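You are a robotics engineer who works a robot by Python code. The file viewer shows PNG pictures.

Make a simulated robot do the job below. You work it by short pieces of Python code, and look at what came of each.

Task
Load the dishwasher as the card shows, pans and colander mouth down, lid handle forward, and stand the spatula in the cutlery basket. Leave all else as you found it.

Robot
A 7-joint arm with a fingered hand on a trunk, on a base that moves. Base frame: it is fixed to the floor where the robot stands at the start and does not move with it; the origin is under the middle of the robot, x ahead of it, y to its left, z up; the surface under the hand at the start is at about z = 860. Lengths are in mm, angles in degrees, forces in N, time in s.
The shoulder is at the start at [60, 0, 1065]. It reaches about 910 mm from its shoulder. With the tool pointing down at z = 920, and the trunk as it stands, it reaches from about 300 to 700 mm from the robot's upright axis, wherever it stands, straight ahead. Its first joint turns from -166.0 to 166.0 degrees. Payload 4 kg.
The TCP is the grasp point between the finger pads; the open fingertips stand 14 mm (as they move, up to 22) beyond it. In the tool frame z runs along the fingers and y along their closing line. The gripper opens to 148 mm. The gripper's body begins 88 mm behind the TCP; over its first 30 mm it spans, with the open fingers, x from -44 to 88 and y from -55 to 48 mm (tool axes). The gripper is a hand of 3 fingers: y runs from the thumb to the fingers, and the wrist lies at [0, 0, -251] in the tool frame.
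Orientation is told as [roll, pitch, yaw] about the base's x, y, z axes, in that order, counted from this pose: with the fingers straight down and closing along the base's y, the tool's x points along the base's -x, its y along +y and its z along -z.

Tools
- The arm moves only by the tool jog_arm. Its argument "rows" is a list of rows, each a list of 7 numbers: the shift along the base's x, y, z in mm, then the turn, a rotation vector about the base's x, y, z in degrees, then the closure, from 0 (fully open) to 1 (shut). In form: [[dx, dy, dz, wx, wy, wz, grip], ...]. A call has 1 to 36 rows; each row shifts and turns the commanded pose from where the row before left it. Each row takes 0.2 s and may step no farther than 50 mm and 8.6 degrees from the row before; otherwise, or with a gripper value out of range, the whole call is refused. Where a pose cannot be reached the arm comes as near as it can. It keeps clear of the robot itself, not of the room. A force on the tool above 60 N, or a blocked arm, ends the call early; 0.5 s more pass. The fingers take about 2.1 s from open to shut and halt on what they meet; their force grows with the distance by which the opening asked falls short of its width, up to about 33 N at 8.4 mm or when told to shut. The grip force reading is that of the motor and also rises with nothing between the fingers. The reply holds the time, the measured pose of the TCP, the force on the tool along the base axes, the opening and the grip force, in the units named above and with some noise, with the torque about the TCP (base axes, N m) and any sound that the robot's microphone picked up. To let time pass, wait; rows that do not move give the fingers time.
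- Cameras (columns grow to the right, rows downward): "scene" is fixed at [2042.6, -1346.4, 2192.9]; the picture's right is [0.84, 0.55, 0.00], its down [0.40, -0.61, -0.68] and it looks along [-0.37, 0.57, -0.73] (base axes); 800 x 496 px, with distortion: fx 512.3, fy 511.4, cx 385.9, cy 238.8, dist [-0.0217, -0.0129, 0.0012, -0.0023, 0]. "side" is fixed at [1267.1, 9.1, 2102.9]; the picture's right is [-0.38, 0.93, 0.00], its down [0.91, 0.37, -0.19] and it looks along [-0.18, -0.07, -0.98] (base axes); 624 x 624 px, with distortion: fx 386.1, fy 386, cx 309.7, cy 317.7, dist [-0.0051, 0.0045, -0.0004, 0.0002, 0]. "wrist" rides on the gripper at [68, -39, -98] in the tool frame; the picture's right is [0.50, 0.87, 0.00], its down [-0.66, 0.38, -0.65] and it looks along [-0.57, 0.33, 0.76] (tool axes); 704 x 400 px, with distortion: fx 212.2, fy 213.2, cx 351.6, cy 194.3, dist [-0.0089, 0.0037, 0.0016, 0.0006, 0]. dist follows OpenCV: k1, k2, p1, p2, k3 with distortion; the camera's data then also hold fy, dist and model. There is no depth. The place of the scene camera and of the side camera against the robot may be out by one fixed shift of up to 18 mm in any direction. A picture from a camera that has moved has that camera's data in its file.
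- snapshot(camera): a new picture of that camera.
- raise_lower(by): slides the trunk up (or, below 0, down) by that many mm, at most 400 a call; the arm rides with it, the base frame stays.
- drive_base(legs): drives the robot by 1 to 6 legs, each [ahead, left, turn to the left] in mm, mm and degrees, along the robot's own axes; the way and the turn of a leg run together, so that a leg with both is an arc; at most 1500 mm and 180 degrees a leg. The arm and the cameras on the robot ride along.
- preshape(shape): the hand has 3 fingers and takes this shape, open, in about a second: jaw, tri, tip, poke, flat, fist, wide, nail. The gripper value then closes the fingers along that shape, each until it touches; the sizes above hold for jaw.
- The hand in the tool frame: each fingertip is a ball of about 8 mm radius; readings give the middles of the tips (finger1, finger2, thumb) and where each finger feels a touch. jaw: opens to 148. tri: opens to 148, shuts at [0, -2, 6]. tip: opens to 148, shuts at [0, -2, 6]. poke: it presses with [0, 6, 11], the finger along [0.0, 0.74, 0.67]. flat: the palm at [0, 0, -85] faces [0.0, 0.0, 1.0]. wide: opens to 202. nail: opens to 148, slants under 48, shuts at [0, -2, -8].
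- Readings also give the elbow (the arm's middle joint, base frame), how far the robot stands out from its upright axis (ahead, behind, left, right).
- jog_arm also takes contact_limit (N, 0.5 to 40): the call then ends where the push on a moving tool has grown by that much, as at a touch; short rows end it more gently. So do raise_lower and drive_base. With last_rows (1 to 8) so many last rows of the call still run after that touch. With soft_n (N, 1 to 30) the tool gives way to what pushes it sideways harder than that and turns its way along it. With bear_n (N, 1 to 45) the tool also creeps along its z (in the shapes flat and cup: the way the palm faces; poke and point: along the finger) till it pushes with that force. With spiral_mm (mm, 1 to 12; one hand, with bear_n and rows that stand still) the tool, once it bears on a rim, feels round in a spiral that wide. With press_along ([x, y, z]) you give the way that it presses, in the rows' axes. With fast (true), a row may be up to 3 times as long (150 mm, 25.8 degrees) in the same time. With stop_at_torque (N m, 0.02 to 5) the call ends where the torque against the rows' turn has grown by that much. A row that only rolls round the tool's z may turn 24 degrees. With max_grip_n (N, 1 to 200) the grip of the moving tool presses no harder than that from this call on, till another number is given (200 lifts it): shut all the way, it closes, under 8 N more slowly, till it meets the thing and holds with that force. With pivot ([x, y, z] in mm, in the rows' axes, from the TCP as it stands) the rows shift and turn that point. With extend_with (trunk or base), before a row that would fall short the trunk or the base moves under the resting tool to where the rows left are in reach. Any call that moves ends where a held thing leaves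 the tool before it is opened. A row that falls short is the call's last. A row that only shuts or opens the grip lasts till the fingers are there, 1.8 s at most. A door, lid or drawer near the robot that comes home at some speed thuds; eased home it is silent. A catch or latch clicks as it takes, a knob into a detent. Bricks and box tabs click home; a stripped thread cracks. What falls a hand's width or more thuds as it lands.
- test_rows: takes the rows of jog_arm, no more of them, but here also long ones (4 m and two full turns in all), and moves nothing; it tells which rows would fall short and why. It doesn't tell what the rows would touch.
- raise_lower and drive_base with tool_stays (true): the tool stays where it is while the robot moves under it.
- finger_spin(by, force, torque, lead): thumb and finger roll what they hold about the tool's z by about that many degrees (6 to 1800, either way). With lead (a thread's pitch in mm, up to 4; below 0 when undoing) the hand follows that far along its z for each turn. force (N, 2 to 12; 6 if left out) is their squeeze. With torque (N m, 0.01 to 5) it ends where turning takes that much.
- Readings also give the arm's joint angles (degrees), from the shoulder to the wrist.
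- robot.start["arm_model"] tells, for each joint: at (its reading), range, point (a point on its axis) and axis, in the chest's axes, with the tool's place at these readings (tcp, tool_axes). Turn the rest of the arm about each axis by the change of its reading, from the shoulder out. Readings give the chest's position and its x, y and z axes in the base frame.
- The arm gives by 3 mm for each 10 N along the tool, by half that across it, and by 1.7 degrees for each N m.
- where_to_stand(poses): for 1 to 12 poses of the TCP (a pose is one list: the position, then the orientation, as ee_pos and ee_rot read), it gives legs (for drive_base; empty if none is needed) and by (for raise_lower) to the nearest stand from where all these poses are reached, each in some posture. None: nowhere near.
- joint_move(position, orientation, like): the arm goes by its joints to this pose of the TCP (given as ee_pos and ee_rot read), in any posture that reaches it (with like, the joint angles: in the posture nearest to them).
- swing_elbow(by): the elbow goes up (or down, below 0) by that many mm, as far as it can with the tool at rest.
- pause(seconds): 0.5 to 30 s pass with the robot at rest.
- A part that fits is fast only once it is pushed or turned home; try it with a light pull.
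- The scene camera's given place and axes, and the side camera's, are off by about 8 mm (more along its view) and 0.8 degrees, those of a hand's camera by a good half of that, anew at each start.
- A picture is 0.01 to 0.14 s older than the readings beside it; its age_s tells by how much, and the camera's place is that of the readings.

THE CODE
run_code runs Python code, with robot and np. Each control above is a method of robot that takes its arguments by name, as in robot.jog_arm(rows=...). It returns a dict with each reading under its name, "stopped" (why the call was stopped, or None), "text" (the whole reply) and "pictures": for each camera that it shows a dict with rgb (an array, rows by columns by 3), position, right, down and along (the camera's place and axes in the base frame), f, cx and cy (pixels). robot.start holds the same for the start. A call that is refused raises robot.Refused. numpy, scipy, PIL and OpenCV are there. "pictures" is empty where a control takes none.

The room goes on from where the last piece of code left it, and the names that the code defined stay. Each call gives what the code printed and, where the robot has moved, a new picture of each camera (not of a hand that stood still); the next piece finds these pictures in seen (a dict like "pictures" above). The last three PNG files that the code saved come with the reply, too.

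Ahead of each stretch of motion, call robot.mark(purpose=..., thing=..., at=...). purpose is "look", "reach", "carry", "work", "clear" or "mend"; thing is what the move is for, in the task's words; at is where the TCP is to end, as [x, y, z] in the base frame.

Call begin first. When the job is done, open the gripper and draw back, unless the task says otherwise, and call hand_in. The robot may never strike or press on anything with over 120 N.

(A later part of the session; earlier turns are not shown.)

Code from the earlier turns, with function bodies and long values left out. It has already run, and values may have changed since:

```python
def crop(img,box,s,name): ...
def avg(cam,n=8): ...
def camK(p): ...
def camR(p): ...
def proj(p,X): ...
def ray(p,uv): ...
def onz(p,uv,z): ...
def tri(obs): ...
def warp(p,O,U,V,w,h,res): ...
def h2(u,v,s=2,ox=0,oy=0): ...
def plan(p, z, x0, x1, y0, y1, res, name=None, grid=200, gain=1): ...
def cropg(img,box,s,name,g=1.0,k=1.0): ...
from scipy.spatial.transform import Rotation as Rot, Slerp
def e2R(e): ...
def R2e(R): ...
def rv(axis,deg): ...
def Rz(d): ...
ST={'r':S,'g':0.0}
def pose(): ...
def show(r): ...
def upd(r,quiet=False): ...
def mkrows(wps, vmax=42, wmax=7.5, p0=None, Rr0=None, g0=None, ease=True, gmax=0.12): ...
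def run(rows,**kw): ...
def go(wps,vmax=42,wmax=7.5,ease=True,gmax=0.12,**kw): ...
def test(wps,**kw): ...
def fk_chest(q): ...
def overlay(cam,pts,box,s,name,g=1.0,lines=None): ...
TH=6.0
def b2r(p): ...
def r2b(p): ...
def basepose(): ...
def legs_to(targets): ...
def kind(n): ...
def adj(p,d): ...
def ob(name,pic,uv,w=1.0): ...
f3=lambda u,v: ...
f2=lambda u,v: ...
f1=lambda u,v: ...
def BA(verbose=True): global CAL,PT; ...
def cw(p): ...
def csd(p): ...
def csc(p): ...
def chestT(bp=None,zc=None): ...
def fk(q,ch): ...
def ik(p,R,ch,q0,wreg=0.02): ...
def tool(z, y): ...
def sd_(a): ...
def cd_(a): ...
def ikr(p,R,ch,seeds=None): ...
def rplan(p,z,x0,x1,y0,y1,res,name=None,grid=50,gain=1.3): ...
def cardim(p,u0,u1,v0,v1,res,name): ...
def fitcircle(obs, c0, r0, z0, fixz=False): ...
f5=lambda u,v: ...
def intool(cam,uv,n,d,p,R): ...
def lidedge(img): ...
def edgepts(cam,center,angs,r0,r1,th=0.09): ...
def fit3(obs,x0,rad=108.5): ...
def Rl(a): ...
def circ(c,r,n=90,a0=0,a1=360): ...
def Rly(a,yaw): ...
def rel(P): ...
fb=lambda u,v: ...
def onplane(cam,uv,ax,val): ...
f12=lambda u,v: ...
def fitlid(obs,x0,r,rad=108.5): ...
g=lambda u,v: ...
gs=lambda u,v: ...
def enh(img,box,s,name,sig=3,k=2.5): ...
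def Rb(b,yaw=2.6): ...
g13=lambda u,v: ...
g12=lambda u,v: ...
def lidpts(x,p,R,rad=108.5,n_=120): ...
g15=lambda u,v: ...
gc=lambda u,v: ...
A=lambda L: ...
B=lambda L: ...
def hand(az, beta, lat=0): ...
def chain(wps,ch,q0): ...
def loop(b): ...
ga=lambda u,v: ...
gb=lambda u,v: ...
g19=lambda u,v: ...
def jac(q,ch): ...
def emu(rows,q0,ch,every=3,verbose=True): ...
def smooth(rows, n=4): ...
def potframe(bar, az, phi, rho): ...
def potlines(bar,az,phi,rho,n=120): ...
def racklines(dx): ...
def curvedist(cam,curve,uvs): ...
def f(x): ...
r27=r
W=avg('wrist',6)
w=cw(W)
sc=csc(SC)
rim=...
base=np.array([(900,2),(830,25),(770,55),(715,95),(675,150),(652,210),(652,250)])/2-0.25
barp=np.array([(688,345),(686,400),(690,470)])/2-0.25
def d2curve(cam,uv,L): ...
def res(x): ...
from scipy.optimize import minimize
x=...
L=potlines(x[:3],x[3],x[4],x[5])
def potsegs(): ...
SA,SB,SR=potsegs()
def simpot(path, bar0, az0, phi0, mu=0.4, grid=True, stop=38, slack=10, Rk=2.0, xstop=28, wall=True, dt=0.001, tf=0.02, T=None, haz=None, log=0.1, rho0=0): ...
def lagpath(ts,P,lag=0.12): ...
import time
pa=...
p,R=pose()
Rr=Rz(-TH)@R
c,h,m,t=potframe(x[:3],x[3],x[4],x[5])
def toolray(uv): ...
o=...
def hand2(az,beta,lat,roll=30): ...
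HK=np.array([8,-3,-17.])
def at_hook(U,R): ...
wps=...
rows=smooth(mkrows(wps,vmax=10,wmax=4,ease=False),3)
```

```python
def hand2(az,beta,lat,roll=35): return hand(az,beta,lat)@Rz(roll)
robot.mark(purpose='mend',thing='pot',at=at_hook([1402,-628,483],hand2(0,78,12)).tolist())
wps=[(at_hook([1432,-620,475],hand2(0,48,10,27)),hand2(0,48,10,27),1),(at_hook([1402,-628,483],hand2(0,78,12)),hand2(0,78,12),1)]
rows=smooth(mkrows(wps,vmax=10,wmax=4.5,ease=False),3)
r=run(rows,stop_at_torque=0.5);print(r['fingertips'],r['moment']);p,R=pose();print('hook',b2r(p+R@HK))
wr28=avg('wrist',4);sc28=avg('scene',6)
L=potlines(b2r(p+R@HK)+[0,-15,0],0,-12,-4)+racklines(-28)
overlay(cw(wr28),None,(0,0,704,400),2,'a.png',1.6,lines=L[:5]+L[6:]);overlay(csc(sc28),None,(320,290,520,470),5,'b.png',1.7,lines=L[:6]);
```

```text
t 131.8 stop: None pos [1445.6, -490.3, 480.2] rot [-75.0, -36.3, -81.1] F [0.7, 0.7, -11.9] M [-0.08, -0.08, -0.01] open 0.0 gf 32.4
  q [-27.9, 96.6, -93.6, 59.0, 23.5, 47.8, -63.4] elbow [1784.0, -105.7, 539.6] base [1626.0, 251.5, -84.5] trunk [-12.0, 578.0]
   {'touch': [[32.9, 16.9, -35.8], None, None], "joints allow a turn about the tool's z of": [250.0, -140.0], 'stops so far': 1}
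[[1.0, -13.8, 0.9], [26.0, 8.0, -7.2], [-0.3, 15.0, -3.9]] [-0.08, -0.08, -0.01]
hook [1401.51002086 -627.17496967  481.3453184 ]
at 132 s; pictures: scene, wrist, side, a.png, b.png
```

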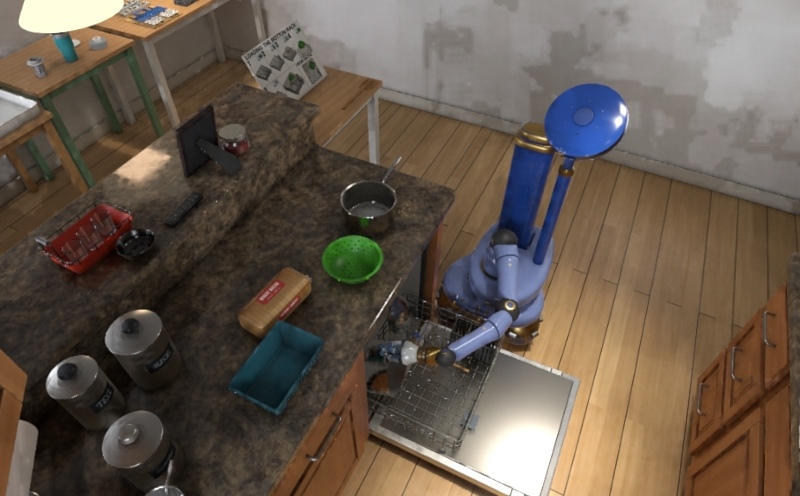

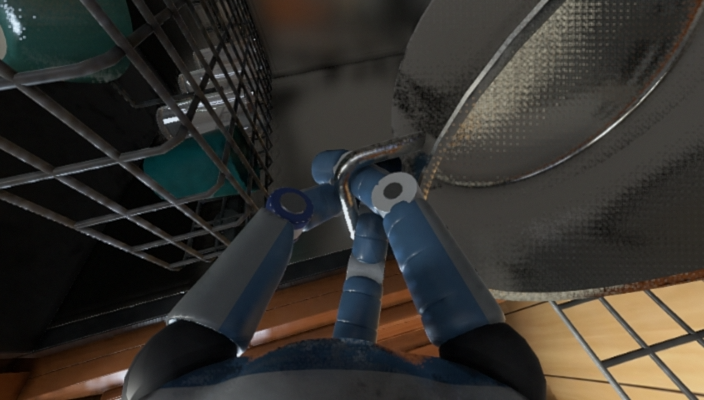

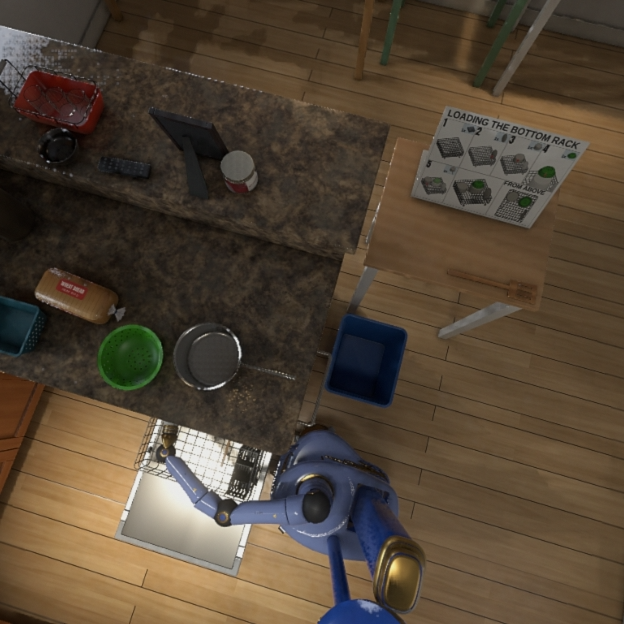

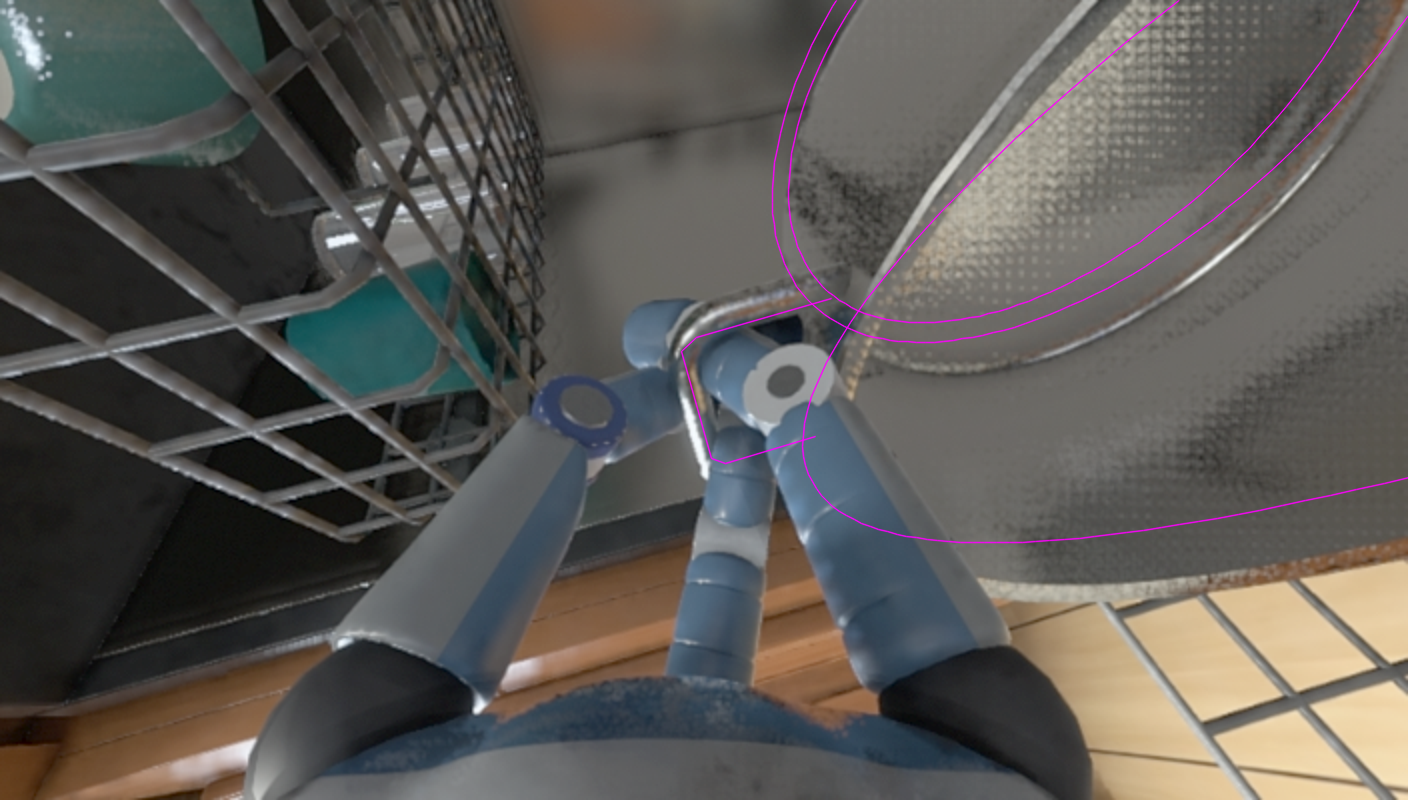

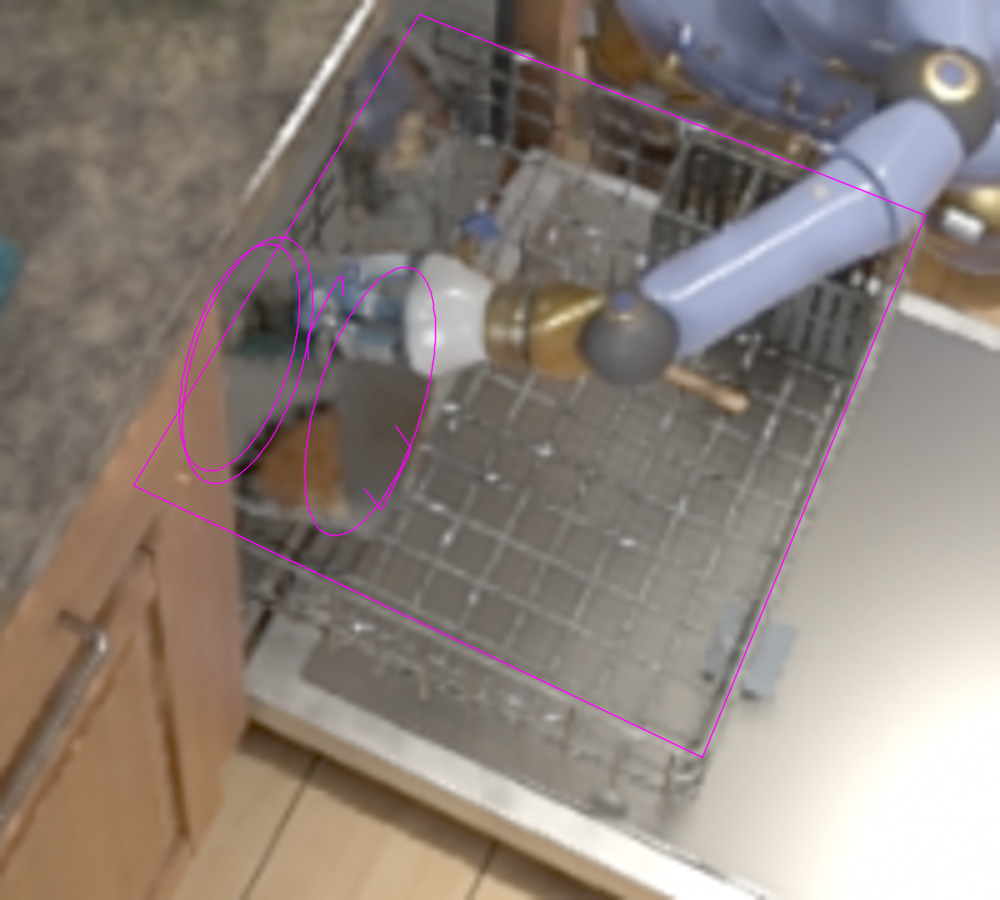

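```python
def fitpot(cam,x0,rim,base=None,loop=None,prior=None,wp=0.3):
    rim=np.array([h2(*q) for q in rim]);base=np.array([h2(*q) for q in base]) if base else None;loop=np.array([h2(*q) for q in loop]) if loop else None
    def rs(x):
        L=potlines(x[:3],x[3],x[4],x[5],n=160);o=[d2curve(cam,rim,L[0])]
        if base is not None:
            c,h,m,t=potframe(x[:3],x[3],x[4],x[5]);a=np.linspace(0,2*np.pi,120)
            o.append(0.3*d2curve(cam,base,r2b(c-106*m+97*(np.outer(np.cos(a),h)+np.outer(np.sin(a),t)))))
        if loop is not None: o.append(0.5*d2curve(cam,loop,L[3]))
        o.append((x[:3]-x0[:3])*wp);return np.concatenate(o)
    x=np.array(x0,float);x0=x.copy()
    for it in range(4):
        o=minimize(lambda d:np.sum(rs(x+d)**2),np.zeros(6),method='Nelder-Mead',options=dict(initial_simplex=np.r_[np.zeros((1,6)),4*np.eye(6)],maxfev=1200));x=x+o.x
    c,h,m,t=potframe(x[:3],x[3],x[4],x[5]);print('fit',x.round(1),round(o.fun,1),'centre',c.round(),'L',(c-135*h).round(),'low',min(b2r(l)[:,2].min() for l in potlines(x[:3],*x[3:])).round(1))
    return x
c28=cw(wr28)
x28=fitpot(c28,np.r_[b2r(p+R@HK)+[0,-15,0],0,-15,-4],[(1085,0),(1000,95),(930,190),(880,275),(852,350),(985,590),(1100,602),(1250,583),(1400,556)],[(855,0),(815,70),(792,150),(790,220)],[(800,292),(740,305),(690,335),(688,400),(703,460)])
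L=potlines(x28[:3],*x28[3:])
Ls=[r2b([[X,Y,200.5] for X in np.arange(1300,1780,10.)]) for Y in -397-43.5*np.arange(3,9)]+[r2b([[X,Y,197.5] for Y in np.arange(-760,-400,10.)]) for X in 1356+40*np.arange(0,10)]+[r2b([[X,-768,318] for X in np.arange(1300,1780,10.)])]
overlay(c28,None,(0,0,704,400),2,'a.png',1.6,lines=L+Ls);overlay(csc(sc28),None,(320,290,520,470),5,'b.png',1.7,lines=L+racklines(-28)[:1]);
```

```text
fit [1413.4 -630.8  482.5    8.6  -12.1   -3.9] 57.3 centre [1440. -617.  351.] L [1467. -604.  219.] low 217.4
at 132 s; pictures: a.png, b.png
```

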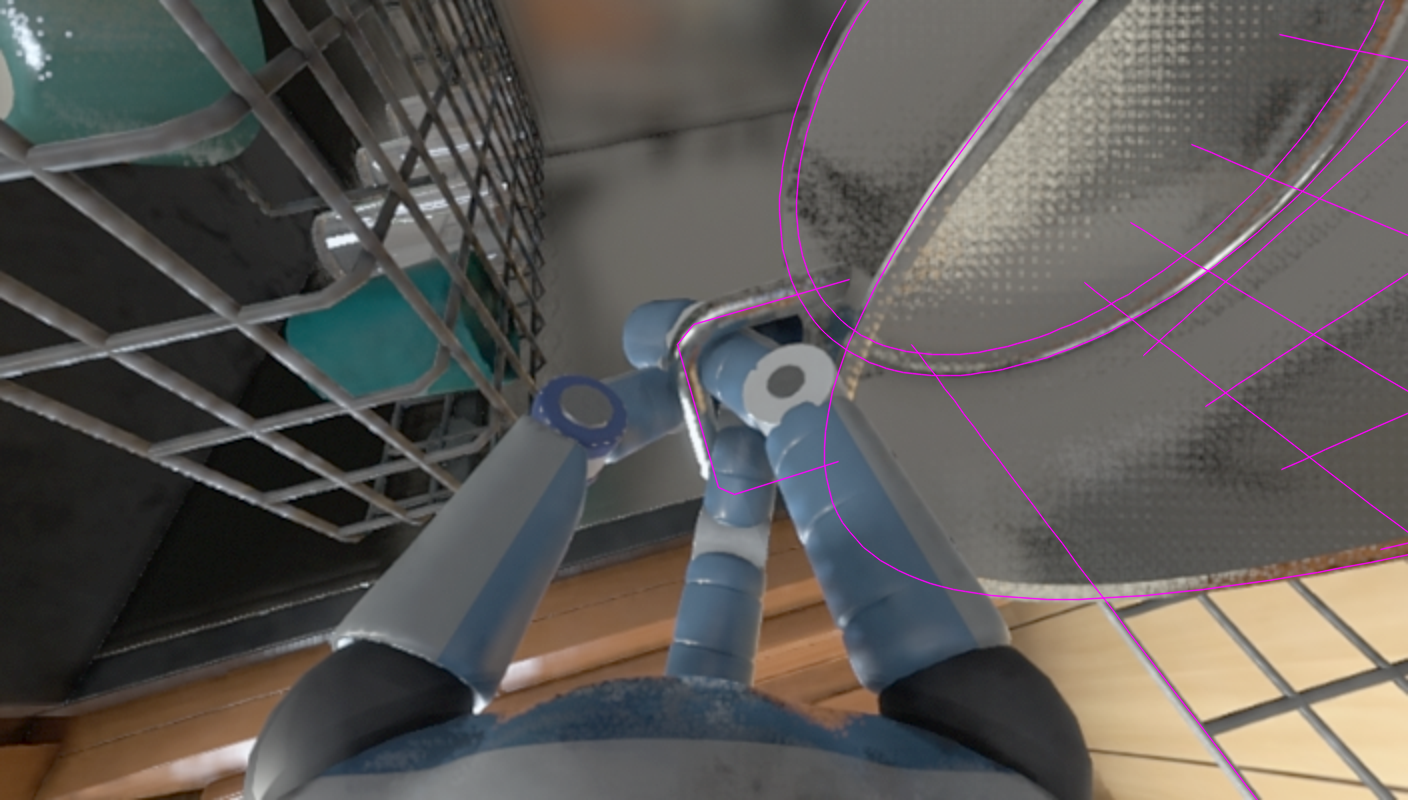

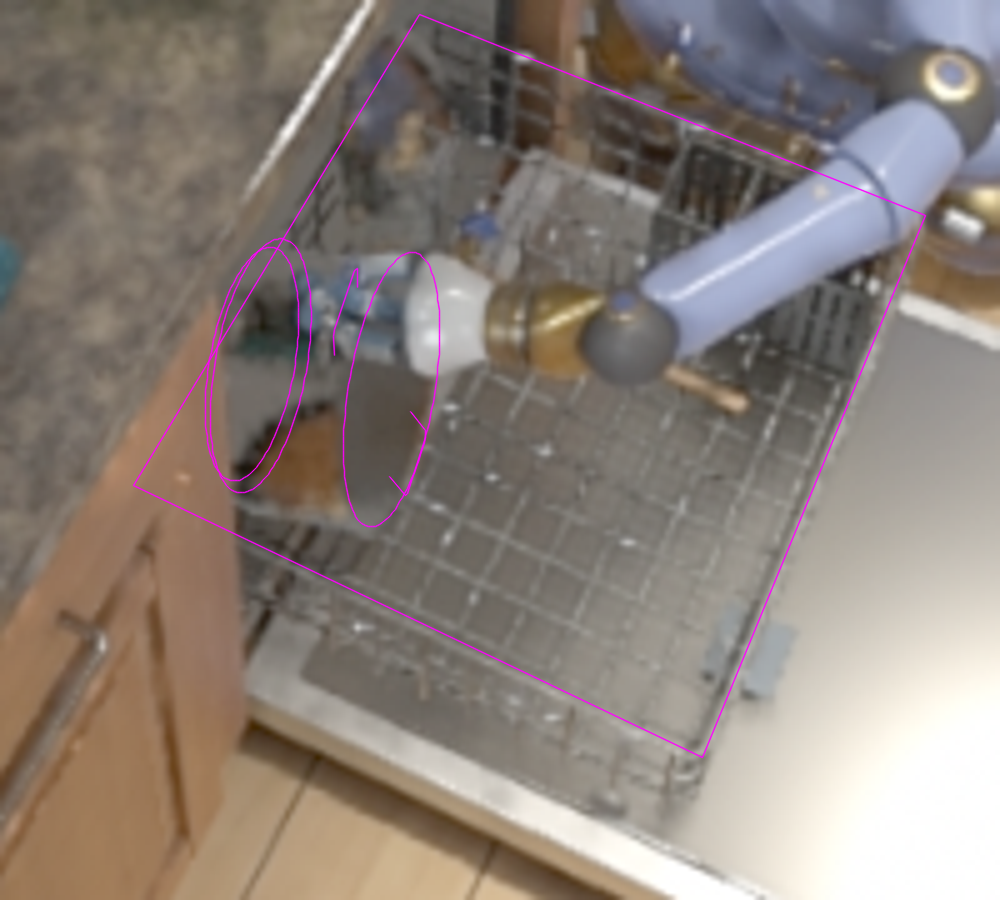

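```python
def potT(bar,az,phi,rho):
    c,h,m,t=potframe(bar,az,phi,rho);h=h/np.linalg.norm(h);t/=np.linalg.norm(t);return r2b(c),Rz(TH)@np.c_[h,m,t]
def potT_L(L,az,phi,rho):
    c,h,m,t=potframe([0,0,0],az,phi,rho);return potT(np.array(L)+270*h,az,phi,rho)
def follow(T0,T1,p,R):
    D=T1[1]@T0[1].T;return T1[0]+D@(p-T0[0]),D@R
p,R=pose();T0=potT(x28[:3],*x28[3:]);p1,R1=follow(T0,potT_L([1422,-616,212],4,2,-5),p,R)
print(b2r(p1),b2r(p1-251*R1[:,2]))
robot.mark(purpose='carry',thing='pot',at=p1.tolist())
rows=smooth(mkrows([(p1,R1,1)],vmax=8,wmax=3,ease=False),3);print(robot.test_rows(rows=rows)['text'])
r=run(rows,stop_at_torque=0.6);print(r['fingertips'],r['moment']);p,R=pose();print('hook',b2r(p+R@HK))
wr29=avg('wrist',4);sc29=avg('scene',6)
c,h,m,t=potframe([0,0,0],4,2,-5);L=potlines(np.array([1422,-616,212])+270*h,4,2,-5)+racklines(-28)
overlay(cw(wr29),None,(0,0,704,400),2,'a.png',1.6,lines=L[:5]+L[6:]);overlay(csc(sc29),None,(320,290,520,470),5,'b.png',1.7,lines=L[:6]);
```

```text
[1405.74130303 -644.57171359  485.31428519] [1654.56761771 -612.80795138  476.5092563 ]
every row is in reach
fingertips at the last pose, as now bent (base frame): [[1463.0, -486.0, 497.0], [1468.0, -477.0, 465.0], [1471.0, -502.0, 474.0]]
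t 134.6 stop: None pos [1466.8, -494.2, 486.7] rot [-92.5, -35.4, -75.1] F [0.6, 1.3, -8.7] M [0.0, -0.4, 0.0] open 0.0 gf 33.5
  q [-22.7, 104.3, -102.5, 43.7, 15.5, 62.5, -51.2] elbow [1756.4, -116.4, 500.8] base [1626.0, 251.5, -84.5] trunk [-12.0, 578.0]
   {'touch': [[17.2, 0.4, -18.8], None, None], "joints allow a turn about the tool's z of": [230.0, -130.0], 'stops so far': 1}
[[0.9, -12.8, 2.1], [26.0, 8.0, -7.2], [0.1, 15.7, -5.1]] [0.0, -0.4, 0.0]
hook [1422.80434454 -634.43384051  483.90436517]
at 135 s; pictures: scene, wrist, side, a.png, b.png
```

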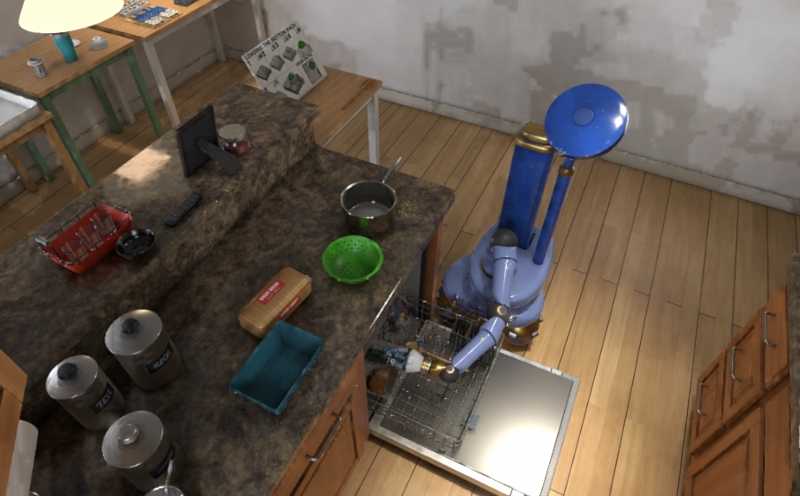

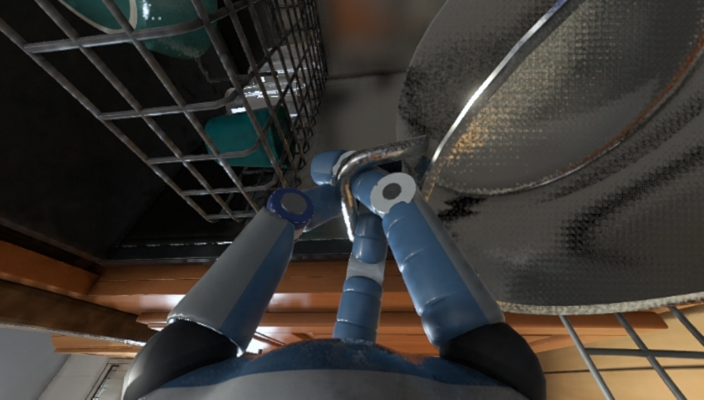

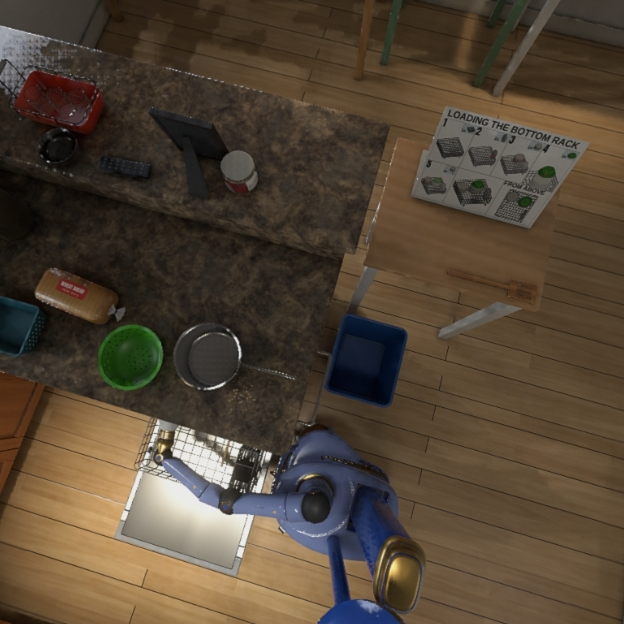

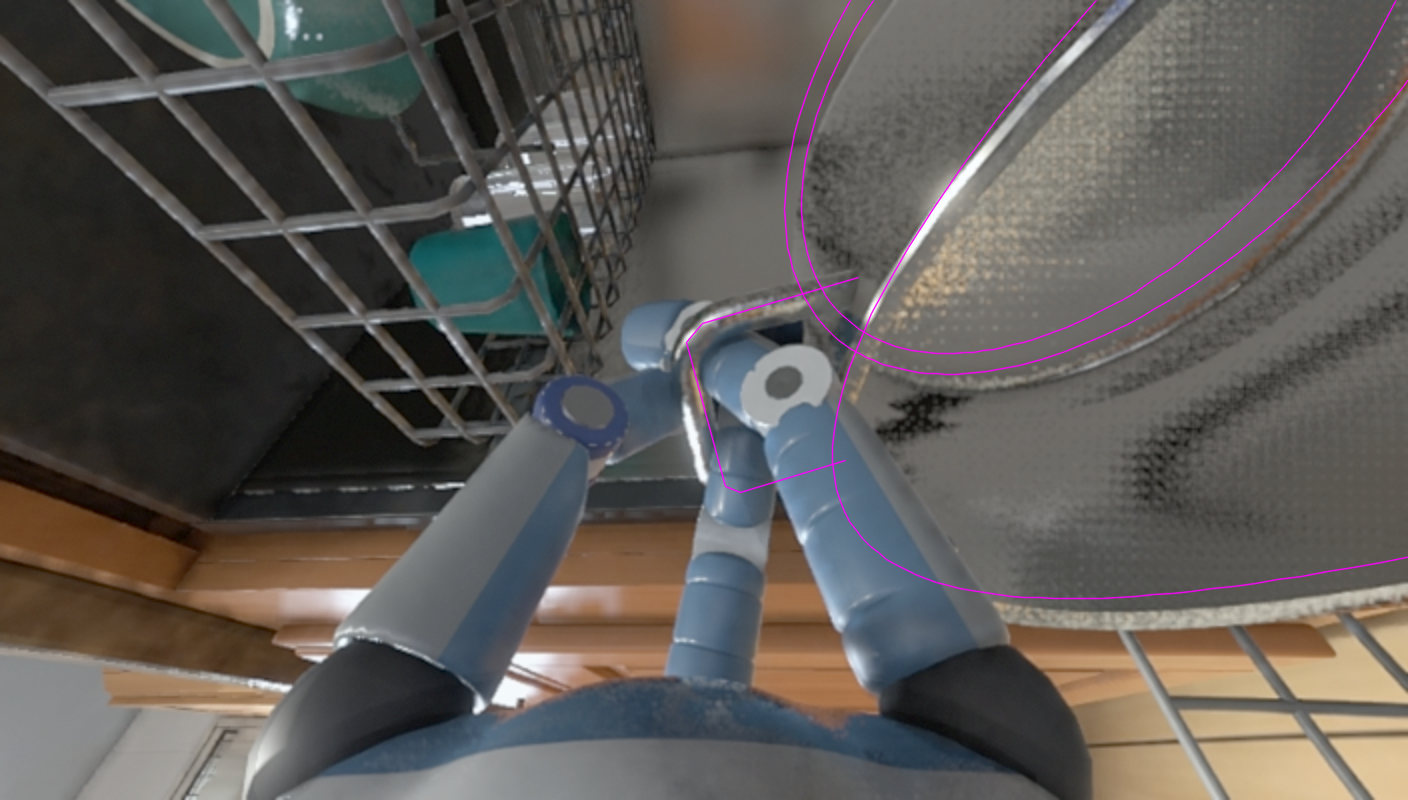

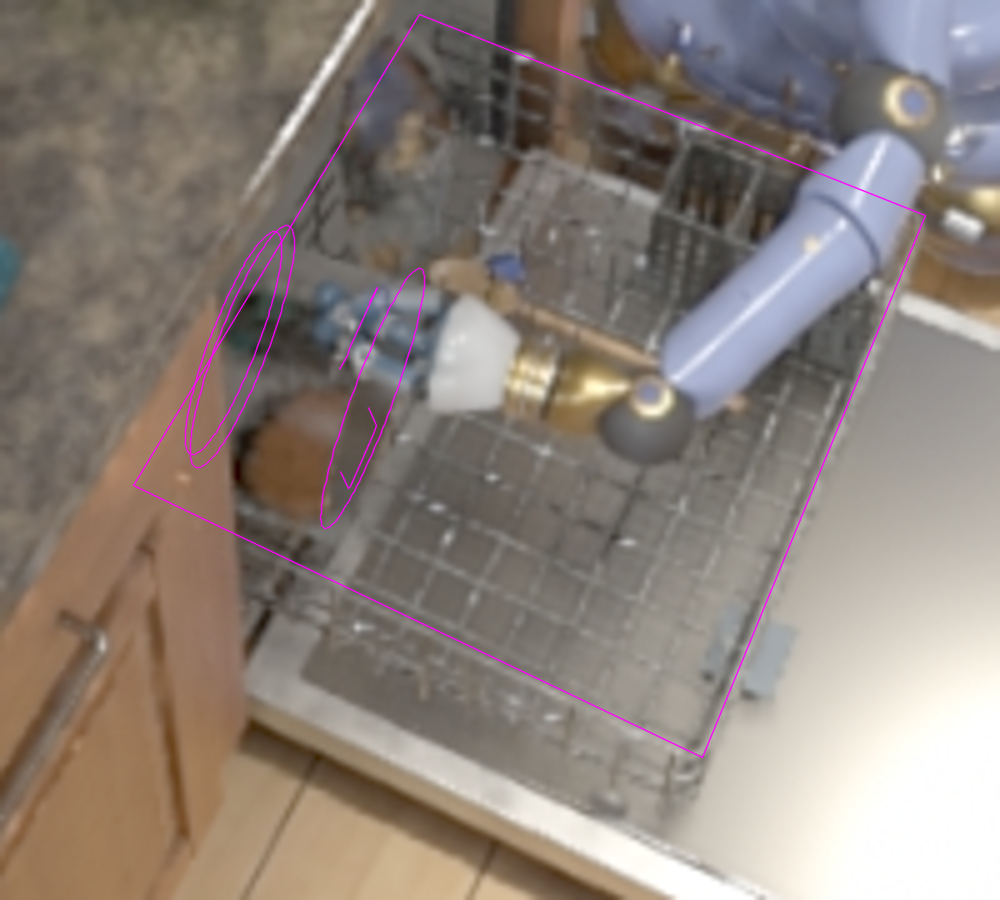

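```python
c29=cw(wr29)
x29=fitpot(c29,np.r_[b2r(p+R@HK)+[10,-5,0],6,0,-4],[(1125,0),(1030,95),(950,190),(885,290),(858,360),(1000,612),(1130,628),(1280,620),(1400,603)],[(880,0),(835,70),(808,150),(808,230)],[(800,292),(740,303),(688,340),(688,400),(702,465)])
L=potlines(x29[:3],*x29[3:])
overlay(c29,None,(0,0,704,400),2,'a.png',1.6,lines=L+Ls[-1:])
print(robot.pause(seconds=0.5)['text'] if False else '')
```

```text
fit [1434.7 -635.1  482.7    4.2   -0.5   -2.4] 46.5 centre [1435. -629.  348.] L [1436. -623.  213.] low 211.8
at 135 s; pictures: a.png
```

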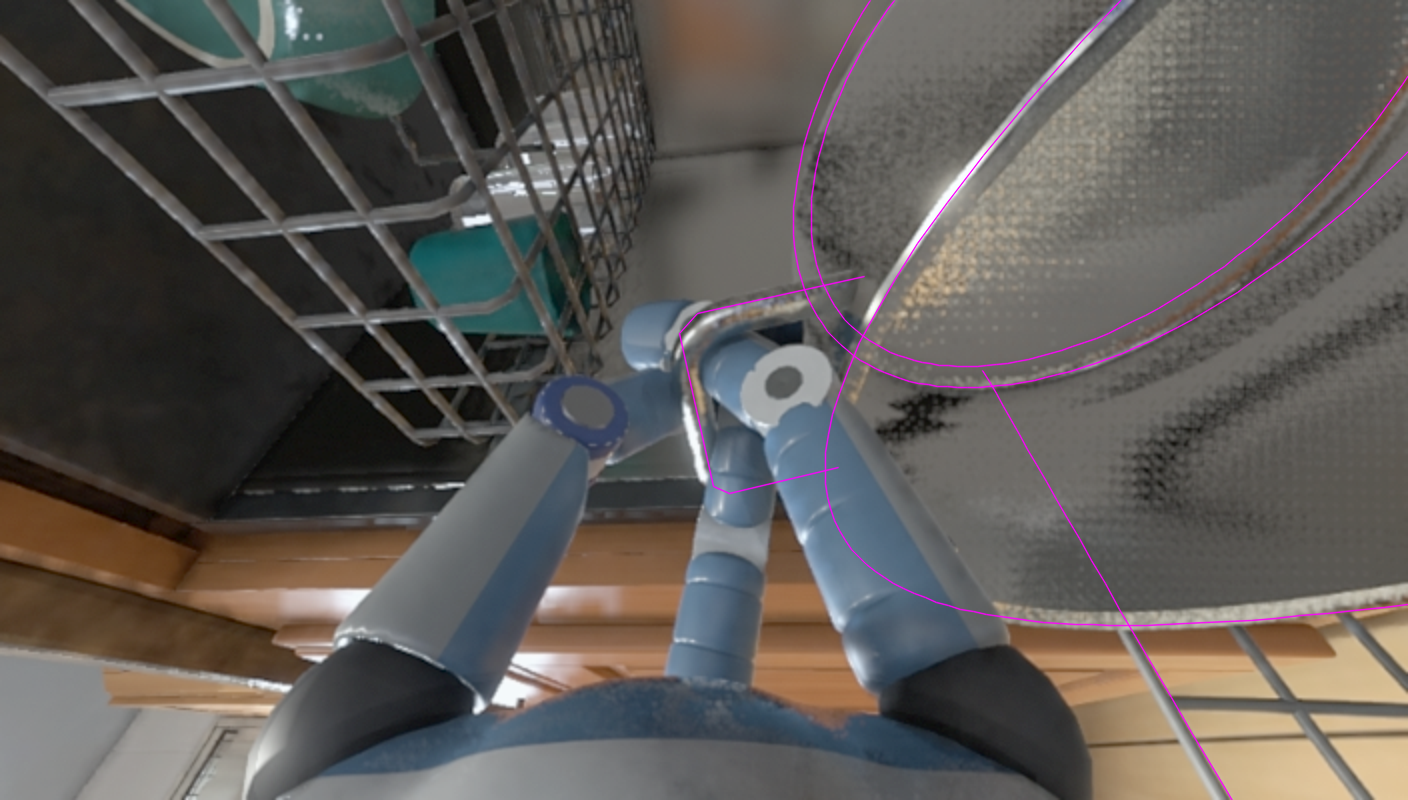

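```python
p,R=pose();T0=potT(x29[:3],*x29[3:]);P29,R29=p.copy(),R.copy()
print('bar in tool',(R.T@(r2b(x29[:3])-p)).round(1),(R.T@T0[1]).round(2))
def handfor(L,az,phi,rho,da,dl=0):
    T1=potT_L(L,az,phi,rho);p1,R1=follow(T0,T1,P29,R29)
    bar=T1[0]+135*T1[1][:,0];ax=T1[1][:,2];ax=ax*np.sign(ax@r2b([0,1,0]))
    hook=bar+15*ax+R1@np.array([0,0,3.])
    D=Rot.from_rotvec(np.radians(da)*ax).as_matrix()
    if dl: D=Rot.from_rotvec(np.radians(dl)*np.cross(r2b([0,1,0]),D@R1[:,2])/np.linalg.norm(np.cross(r2b([0,1,0]),D@R1[:,2]))).as_matrix()@D
    return hook+D@(p1-hook),D@R1,1
wps=[handfor([1420,-622,208],4,6,-3,0),handfor([1418,-622,203],4,9,-3.5,0),handfor([1418,-622,202],4,17,-4.5,-4),handfor([1418,-622,202],3,26,-5.5,-15),handfor([1418,-622,202],2,36,-6,-33),handfor([1418,-622,202],1,45,-6,-52)]
for a in wps: print(b2r(a[0]).round(),'wrist',b2r(a[0]-251*a[1][:,2]).round(),'beta',np.degrees(np.arctan2(*(-b2r(a[1][:,2]))[[0,2]])).round())
rows=smooth(mkrows(wps[:2],vmax=6,wmax=2.5,ease=False)+mkrows(wps[2:],vmax=14,wmax=4,ease=False,p0=wps[1][0],Rr0=wps[1][1]),3);print(len(rows),robot.test_rows(rows=rows)['text']);q=emu(rows,ST['r']['joint angles'],chestT(),3)
```

```text
bar in tool [  6.7  -1.  -28.7] [[-0.61 -0.07  0.79]
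 [-0.79 -0.   -0.61]
 [ 0.05 -1.   -0.05]]
[1422. -644.  483.] wrist [1668. -612.  446.] beta 99.0
[1435. -645.  478.] wrist [1679. -614.  428.] beta 102.0
[1472. -647.  470.] wrist [1712. -617.  403.] beta 106.0
[1511. -650.  454.] wrist [1754. -629.  395.] beta 104.0
[1549. -652.  426.] wrist [1799. -643.  402.] beta 96.0
[1580. -653.  395.] wrist [1831. -655.  414.] beta 86.0
20 would fall short: row 10, 11, 12, 13, 14, 15, 16, 17, 18, 19 (row 10: the arm is stretched; short by 13.0 mm and 1.0 degrees; no clear posture reaches the last pose from here; it does with the base 200.0 mm ahead and 0.0 to the left; it does with the tool turned by [-2.0, -6.0, 29.0] degrees about the base axes; with extend_with the robot looks for a place from which the rows are in reach)
fingertips at the last pose, as now bent (base frame): [[1637.0, -476.0, 406.0], [1646.0, -467.0, 375.0], [1646.0, -492.0, 382.0]]
0 [1409. -643.  487.] q [ -23.  105. -103.   43.   15.   63.  -51.] elb [1734. -296.  499.] d 640.0 err 0.0
3 [1424. -643.  483.] q [ -22.  108. -106.   39.   12.   67.  -47.] elb [1727. -293.  483.] d 646.0 err 0.0
6 [1447. -645.  476.] q [ -20.  109. -108.   31.   10.   74.  -45.] elb [1716. -294.  477.] d 655.0 err 0.0
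9 [1485. -642.  467.] q [ -17.  108. -110.   19.    8.   85.  -44.] elb [1701. -299.  482.] d 663.0 err 5.5
12 [1524. -618.  458.] q [ -27.  111. -108.   32.   11.   84.  -46.] elb [1755. -279.  465.] d 655.0 err 33.9
15 [1387. -514.  521.] q [   2.   99. -109.    2.   12.  115.  -39.] elb [1594. -312.  536.] d 661.0 err 235.5
18 [1265. -140.  592.] q [-164.  -64.  147.   98.  115. -111. -172.] elb [1534. -276.  697.] d 487.0 err 630.6
19 [1298. -122.  591.] q [-164.  -62.  147.   99.  123. -114. -172.] elb [1536. -273.  707.] d 483.0 err 631.8
at 135 s; pictures: scene, wrist, side
```

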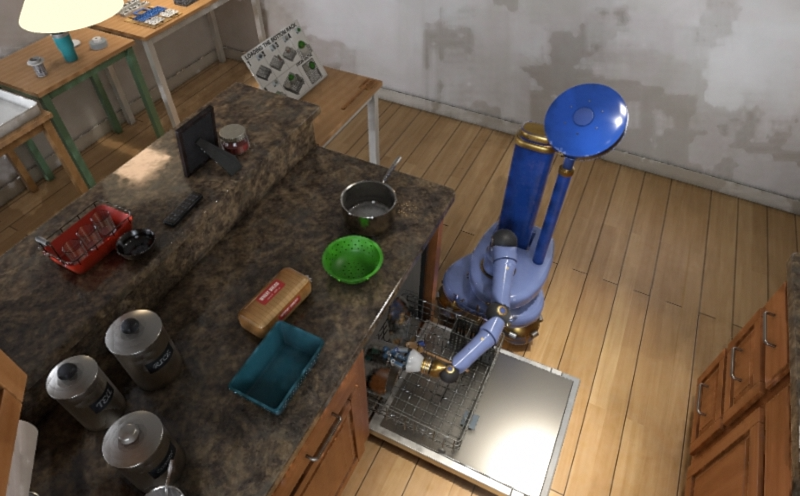

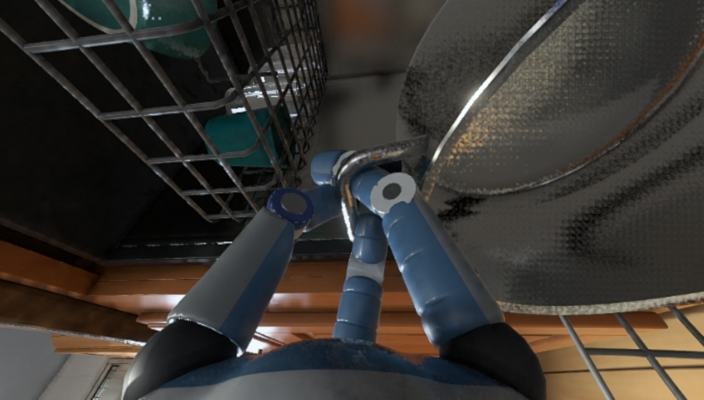

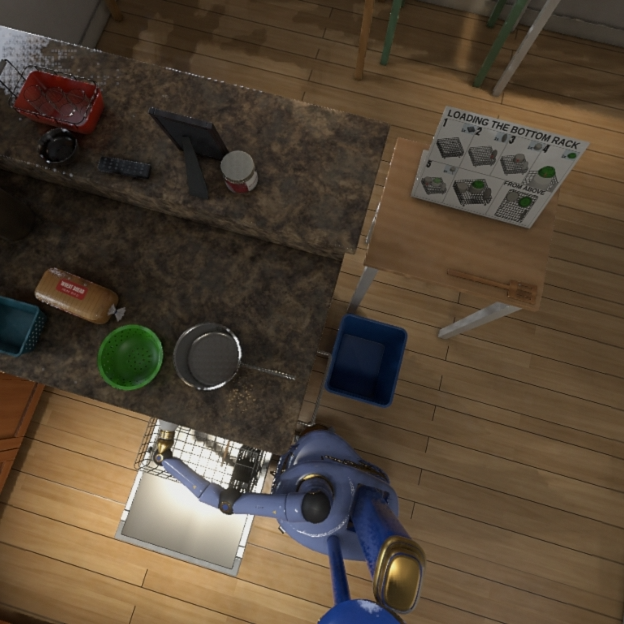

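```python
def segd(P,a,b):
    d=b-a;s=np.clip((P-a)@d/(d@d),0,1);return np.linalg.norm(P-a-s[:,None]*d,axis=1)
K1=np.array([27,15.6,-35.]);K2=np.array([-26,15,-35.]);KT=np.array([0,-28,-39.])
FG={'f1':[(np.array([34,20,-88.]),K1),(K1,np.array([1,-13,2.]))],'f2':[(np.array([-34,20,-88.]),K2),(K2,np.array([26,8,-7.]))],'th':[(np.array([0,-40,-88.]),KT),(KT,np.array([0,15,-4.]))]}
lpB=np.array([[100,-7,-30],[127,-1,-30],[133,0,-27],[135,0,-22],[135,0,22],[133,0,27],[127,-1,30],[100,-7,30]],float);lpB=np.concatenate([np.linspace(lpB[i],lpB[i+1],12) for i in range(7)])
aa=np.linspace(-1,1,60);rimB=np.c_[107*np.cos(aa),np.full(60,9),107*np.sin(aa)]
def clear(T,p,R):
    o={}
    for nm,B in(('loop',lpB),('rim',rimB)):
        P=(T[0]+B@T[1].T-p)@R
        for f,sg in FG.items(): o[nm+f]=round(min(segd(P,*s).min() for s in sg),1)
    return o
print(clear(T0,P29,R29))
print(clear(potT(x[:3],*x[3:]),np.array(r27['ee_pos']),e2R(r27['ee_rot'])))
def spinT(T,L,hook,psi):
    ax=(hook-L)/np.linalg.norm(hook-L);D=Rot.from_rotvec(np.radians(psi)*ax).as_matrix();return hook+D@(T[0]-hook),D@T[1]
def handfor(L,az,phi,rho,da,dl=0,dr=0):
    T1=potT_L(L,az,phi,rho);p1,R1=follow(T0,T1,P29,R29)
    bar=T1[0]+135*T1[1][:,0];ax=T1[1][:,2];ax=ax*np.sign(ax@r2b([0,1,0]))
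    hook=bar+12*ax+R1@np.array([0,0,6.])
    D=Rot.from_rotvec(np.radians(da)*ax).as_matrix();z=D@R1[:,2];u=np.cross(r2b([0,1,0]),z);u/=np.linalg.norm(u)
    D=Rot.from_rotvec(np.radians(dl)*u).as_matrix()@D;z=D@R1[:,2];D=Rot.from_rotvec(np.radians(dr)*z).as_matrix()@D
    return hook+D@(p1-hook),D@R1,1
for a in [(4,9,-3.5,0,3,0),(4,17,-4,-8,8,0),(3,26,-5,-22,12,0),(2,36,-5,-38,15,0),(1,45,-5,-55,18,0),(1,45,-5,-55,18,10),(0,60,-4,-90,20,0),(0,60,-4,-90,20,15),(0,72,-3,-125,20,0),(0,72,-3,-125,20,15),(0,88,0,-145,20,0)]:
    L=[1418,-618,205];T1=potT_L(L,*a[:3]);pp,RR,_=handfor(L,*a);wv=b2r(pp-251*RR[:,2]);hook=pp+RR@[16,-7,-23]
    print(a,'d',np.linalg.norm(wv-[1642,20,577]).round(),'wr',wv.round(),[ (ps,clear(spinT(T1,r2b(L),hook,ps),pp,RR)['loopf2']) for ps in(-10,0,10,20,30)],clear(T1,pp,RR))
```

```text
{'loopf1': np.float64(13.5), 'loopf2': np.float64(0.5), 'loopth': np.float64(11.0), 'rimf1': np.float64(1.8), 'rimf2': np.float64(28.1), 'rimth': np.float64(38.0)}
{'loopf1': np.float64(5.7), 'loopf2': np.float64(2.2), 'loopth': np.float64(6.4), 'rimf1': np.float64(20.7), 'rimf2': np.float64(13.6), 'rimth': np.float64(23.2)}
(4, 9, -3.5, 0, 3, 0) d 636.0 wr [1678. -598.  430.] [(-10, np.float64(3.9)), (0, np.float64(1.0)), (10, np.float64(3.9)), (20, np.float64(9.7)), (30, np.float64(15.9))] {'loopf1': np.float64(13.2), 'loopf2': np.float64(1.0), 'loopth': np.float64(10.5), 'rimf1': np.float64(2.3), 'rimf2': np.float64(27.4), 'rimth': np.float64(37.2)}
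(4, 17, -4, -8, 8, 0) d 623.0 wr [1712. -580.  423.] [(-10, np.float64(4.8)), (0, np.float64(2.0)), (10, np.float64(2.0)), (20, np.float64(7.4)), (30, np.float64(13.2))] {'loopf1': np.float64(12.1), 'loopf2': np.float64(2.0), 'loopth': np.float64(9.9), 'rimf1': np.float64(4.3), 'rimf2': np.float64(25.2), 'rimth': np.float64(34.3)}
(3, 26, -5, -22, 12, 0) d 625.0 wr [1754. -577.  427.] [(-10, np.float64(5.6)), (0, np.float64(2.5)), (10, np.float64(2.0)), (20, np.float64(6.7)), (30, np.float64(12.0))] {'loopf1': np.float64(10.5), 'loopf2': np.float64(2.5), 'loopth': np.float64(9.6), 'rimf1': np.float64(9.9), 'rimf2': np.float64(22.0), 'rimth': np.float64(29.6)}
(2, 36, -5, -38, 15, 0) d 632.0 wr [1795. -574.  427.] [(-10, np.float64(5.6)), (0, np.float64(2.2)), (10, np.float64(2.2)), (20, np.float64(6.6)), (30, np.float64(11.0))] {'loopf1': np.float64(8.6), 'loopf2': np.float64(2.2), 'loopth': np.float64(9.0), 'rimf1': np.float64(16.7), 'rimf2': np.float64(16.9), 'rimth': np.float64(25.4)}
(1, 45, -5, -55, 18, 0) d 637.0 wr [1825. -573.  431.] [(-10, np.float64(6.1)), (0, np.float64(2.6)), (10, np.float64(2.1)), (20, np.float64(5.7)), (30, np.float64(9.3))] {'loopf1': np.float64(6.5), 'loopf2': np.float64(2.6), 'loopth': np.float64(7.9), 'rimf1': np.float64(22.1), 'rimf2': np.float64(10.7), 'rimth': np.float64(22.8)}
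(1, 45, -5, -55, 18, 10) d 636.0 wr [1824. -572.  434.] [(-10, np.float64(3.1)), (0, np.float64(0.7)), (10, np.float64(4.3)), (20, np.float64(7.8)), (30, np.float64(11.3))] {'loopf1': np.float64(5.0), 'loopf2': np.float64(0.7), 'loopth': np.float64(10.0), 'rimf1': np.float64(23.6), 'rimf2': np.float64(11.2), 'rimth': np.float64(27.7)}
(0, 60, -4, -90, 20, 0) d 634.0 wr [1844. -567.  450.] [(-10, np.float64(6.7)), (0, np.float64(4.1)), (10, np.float64(1.5)), (20, np.float64(2.3)), (30, np.float64(4.7))] {'loopf1': np.float64(2.8), 'loopf2': np.float64(4.1), 'loopth': np.float64(4.7), 'rimf1': np.float64(24.9), 'rimf2': np.float64(13.7), 'rimth': np.float64(23.4)}
(0, 60, -4, -90, 20, 15) d 631.0 wr [1842. -566.  453.] [(-10, np.float64(3.3)), (0, np.float64(1.5)), (10, np.float64(2.6)), (20, np.float64(4.8)), (30, np.float64(7.0))] {'loopf1': np.float64(1.1), 'loopf2': np.float64(1.5), 'loopth': np.float64(7.8), 'rimf1': np.float64(26.3), 'rimf2': np.float64(15.4), 'rimth': np.float64(27.4)}
(0, 72, -3, -125, 20, 0) d 611.0 wr [1811. -557.  465.] [(-10, np.float64(8.0)), (0, np.float64(6.6)), (10, np.float64(5.4)), (20, np.float64(4.3)), (30, np.float64(3.5))] {'loopf1': np.float64(1.0), 'loopf2': np.float64(6.6), 'loopth': np.float64(1.8), 'rimf1': np.float64(15.9), 'rimf2': np.float64(28.1), 'rimth': np.float64(28.8)}
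(0, 72, -3, -125, 20, 15) d 609.0 wr [1807. -556.  468.] [(-10, np.float64(4.7)), (0, np.float64(3.9)), (10, np.float64(3.3)), (20, np.float64(2.6)), (30, np.float64(1.4))] {'loopf1': np.float64(1.6), 'loopf2': np.float64(3.9), 'loopth': np.float64(4.5), 'rimf1': np.float64(16.1), 'rimf2': np.float64(28.4), 'rimth': np.float64(27.3)}
(0, 88, 0, -145, 20, 0) d 606.0 wr [1811. -533.  398.] [(-10, np.float64(9.0)), (0, np.float64(8.5)), (10, np.float64(8.2)), (20, np.float64(7.9)), (30, np.float64(7.7))] {'loopf1': np.float64(1.3), 'loopf2': np.float64(8.5), 'loopth': np.float64(1.5), 'rimf1': np.float64(9.6), 'rimf2': np.float64(35.4), 'rimth': np.float64(30.9)}
at 135 s; pictures: none, as the robot has not moved
```

```python
wps=[handfor([1420,-620,208],4,6,-3,0,0),handfor([1418,-619,203],4,9,-3.5,0,1),handfor([1418,-618,202],4,17,-4,-7,6,0),handfor([1418,-618,202],3,26,-5,-22,11,3),handfor([1418,-618,203],2,38,-5,-42,15,6)]
rows=smooth(mkrows(wps[:2],vmax=6,wmax=2.5,ease=False)+mkrows(wps[2:],vmax=14,wmax=4,ease=False,p0=wps[1][0],Rr0=wps[1][1]),3);print(len(rows),robot.test_rows(rows=rows)['text']);q=emu(rows,ST['r']['joint angles'],chestT(),4)
robot.mark(purpose='carry',thing='pot',at=wps[-1][0].tolist())
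r=run(rows);print(r['fingertips'],r['moment']);p,R=pose();print('hook',b2r(p+R@HK))
wr30=avg('wrist',4);sc30=avg('scene',6)
c,h,m,t=potframe([0,0,0],2,38,-5);L=potlines(np.array([1418,-618,206])+270*h,2,38,-5)+racklines(-28)
overlay(cw(wr30),None,(0,0,704,400),2,'a.png',1.6,lines=L[:5]+L[6:]);overlay(csc(sc30),None,(320,290,520,470),5,'b.png',1.7,lines=L[:6]);
```

```text
19 every row is in reach
fingertips at the last pose, as now bent (base frame): [[1616.0, -473.0, 433.0], [1623.0, -465.0, 401.0], [1630.0, -489.0, 411.0]]
0 [1408. -643.  487.] q [ -23.  105. -103.   44.   15.   63.  -51.] elb [1734. -296.  499.] d 640.0 err 0.0
4 [1426. -641.  482.] q [ -23.  109. -106.   41.   12.   67.  -47.] elb [1733. -290.  479.] d 644.0 err 0.0
8 [1460. -641.  473.] q [ -28.  112. -106.   46.   12.   64.  -47.] elb [1758. -275.  460.] d 636.0 err 0.0
12 [1508. -646.  456.] q [ -35.  111. -104.   50.   15.   62.  -47.] elb [1791. -261.  462.] d 630.0 err 0.0
16 [1552. -647.  431.] q [ -38.  109. -101.   48.   19.   64.  -45.] elb [1810. -254.  471.] d 633.0 err 0.0
18 [1562. -647.  423.] q [ -39.  109. -100.   48.   20.   65.  -44.] elb [1815. -251.  473.] d 633.0 err 0.0
t 139.0 stop: None pos [1619.5, -479.3, 427.1] rot [-89.2, -39.5, -67.8] F [1.2, 0.8, 3.2] M [0.42, 0.42, -0.1] open 0.0 gf 32.6
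  q [-39.3, 105.7, -92.9, 47.4, 10.3, 64.4, -41.5] elbow [1834.3, -63.1, 488.1] base [1626.0, 251.5, -84.5] trunk [-12.0, 578.0]
   {'touch': [None, [24.5, 2.9, -6.4], None], "joints allow a turn about the tool's z of": [220.0, -150.0], 'stops so far': 1}
[[-0.4, -22.1, -3.4], [24.1, 0.8, -9.0], [-0.2, 12.6, -2.3]] [0.42, 0.42, -0.1]
hook [1574.51423389 -633.32233051  424.50917289]
at 139 s; pictures: scene, wrist, side, a.png, b.png
```

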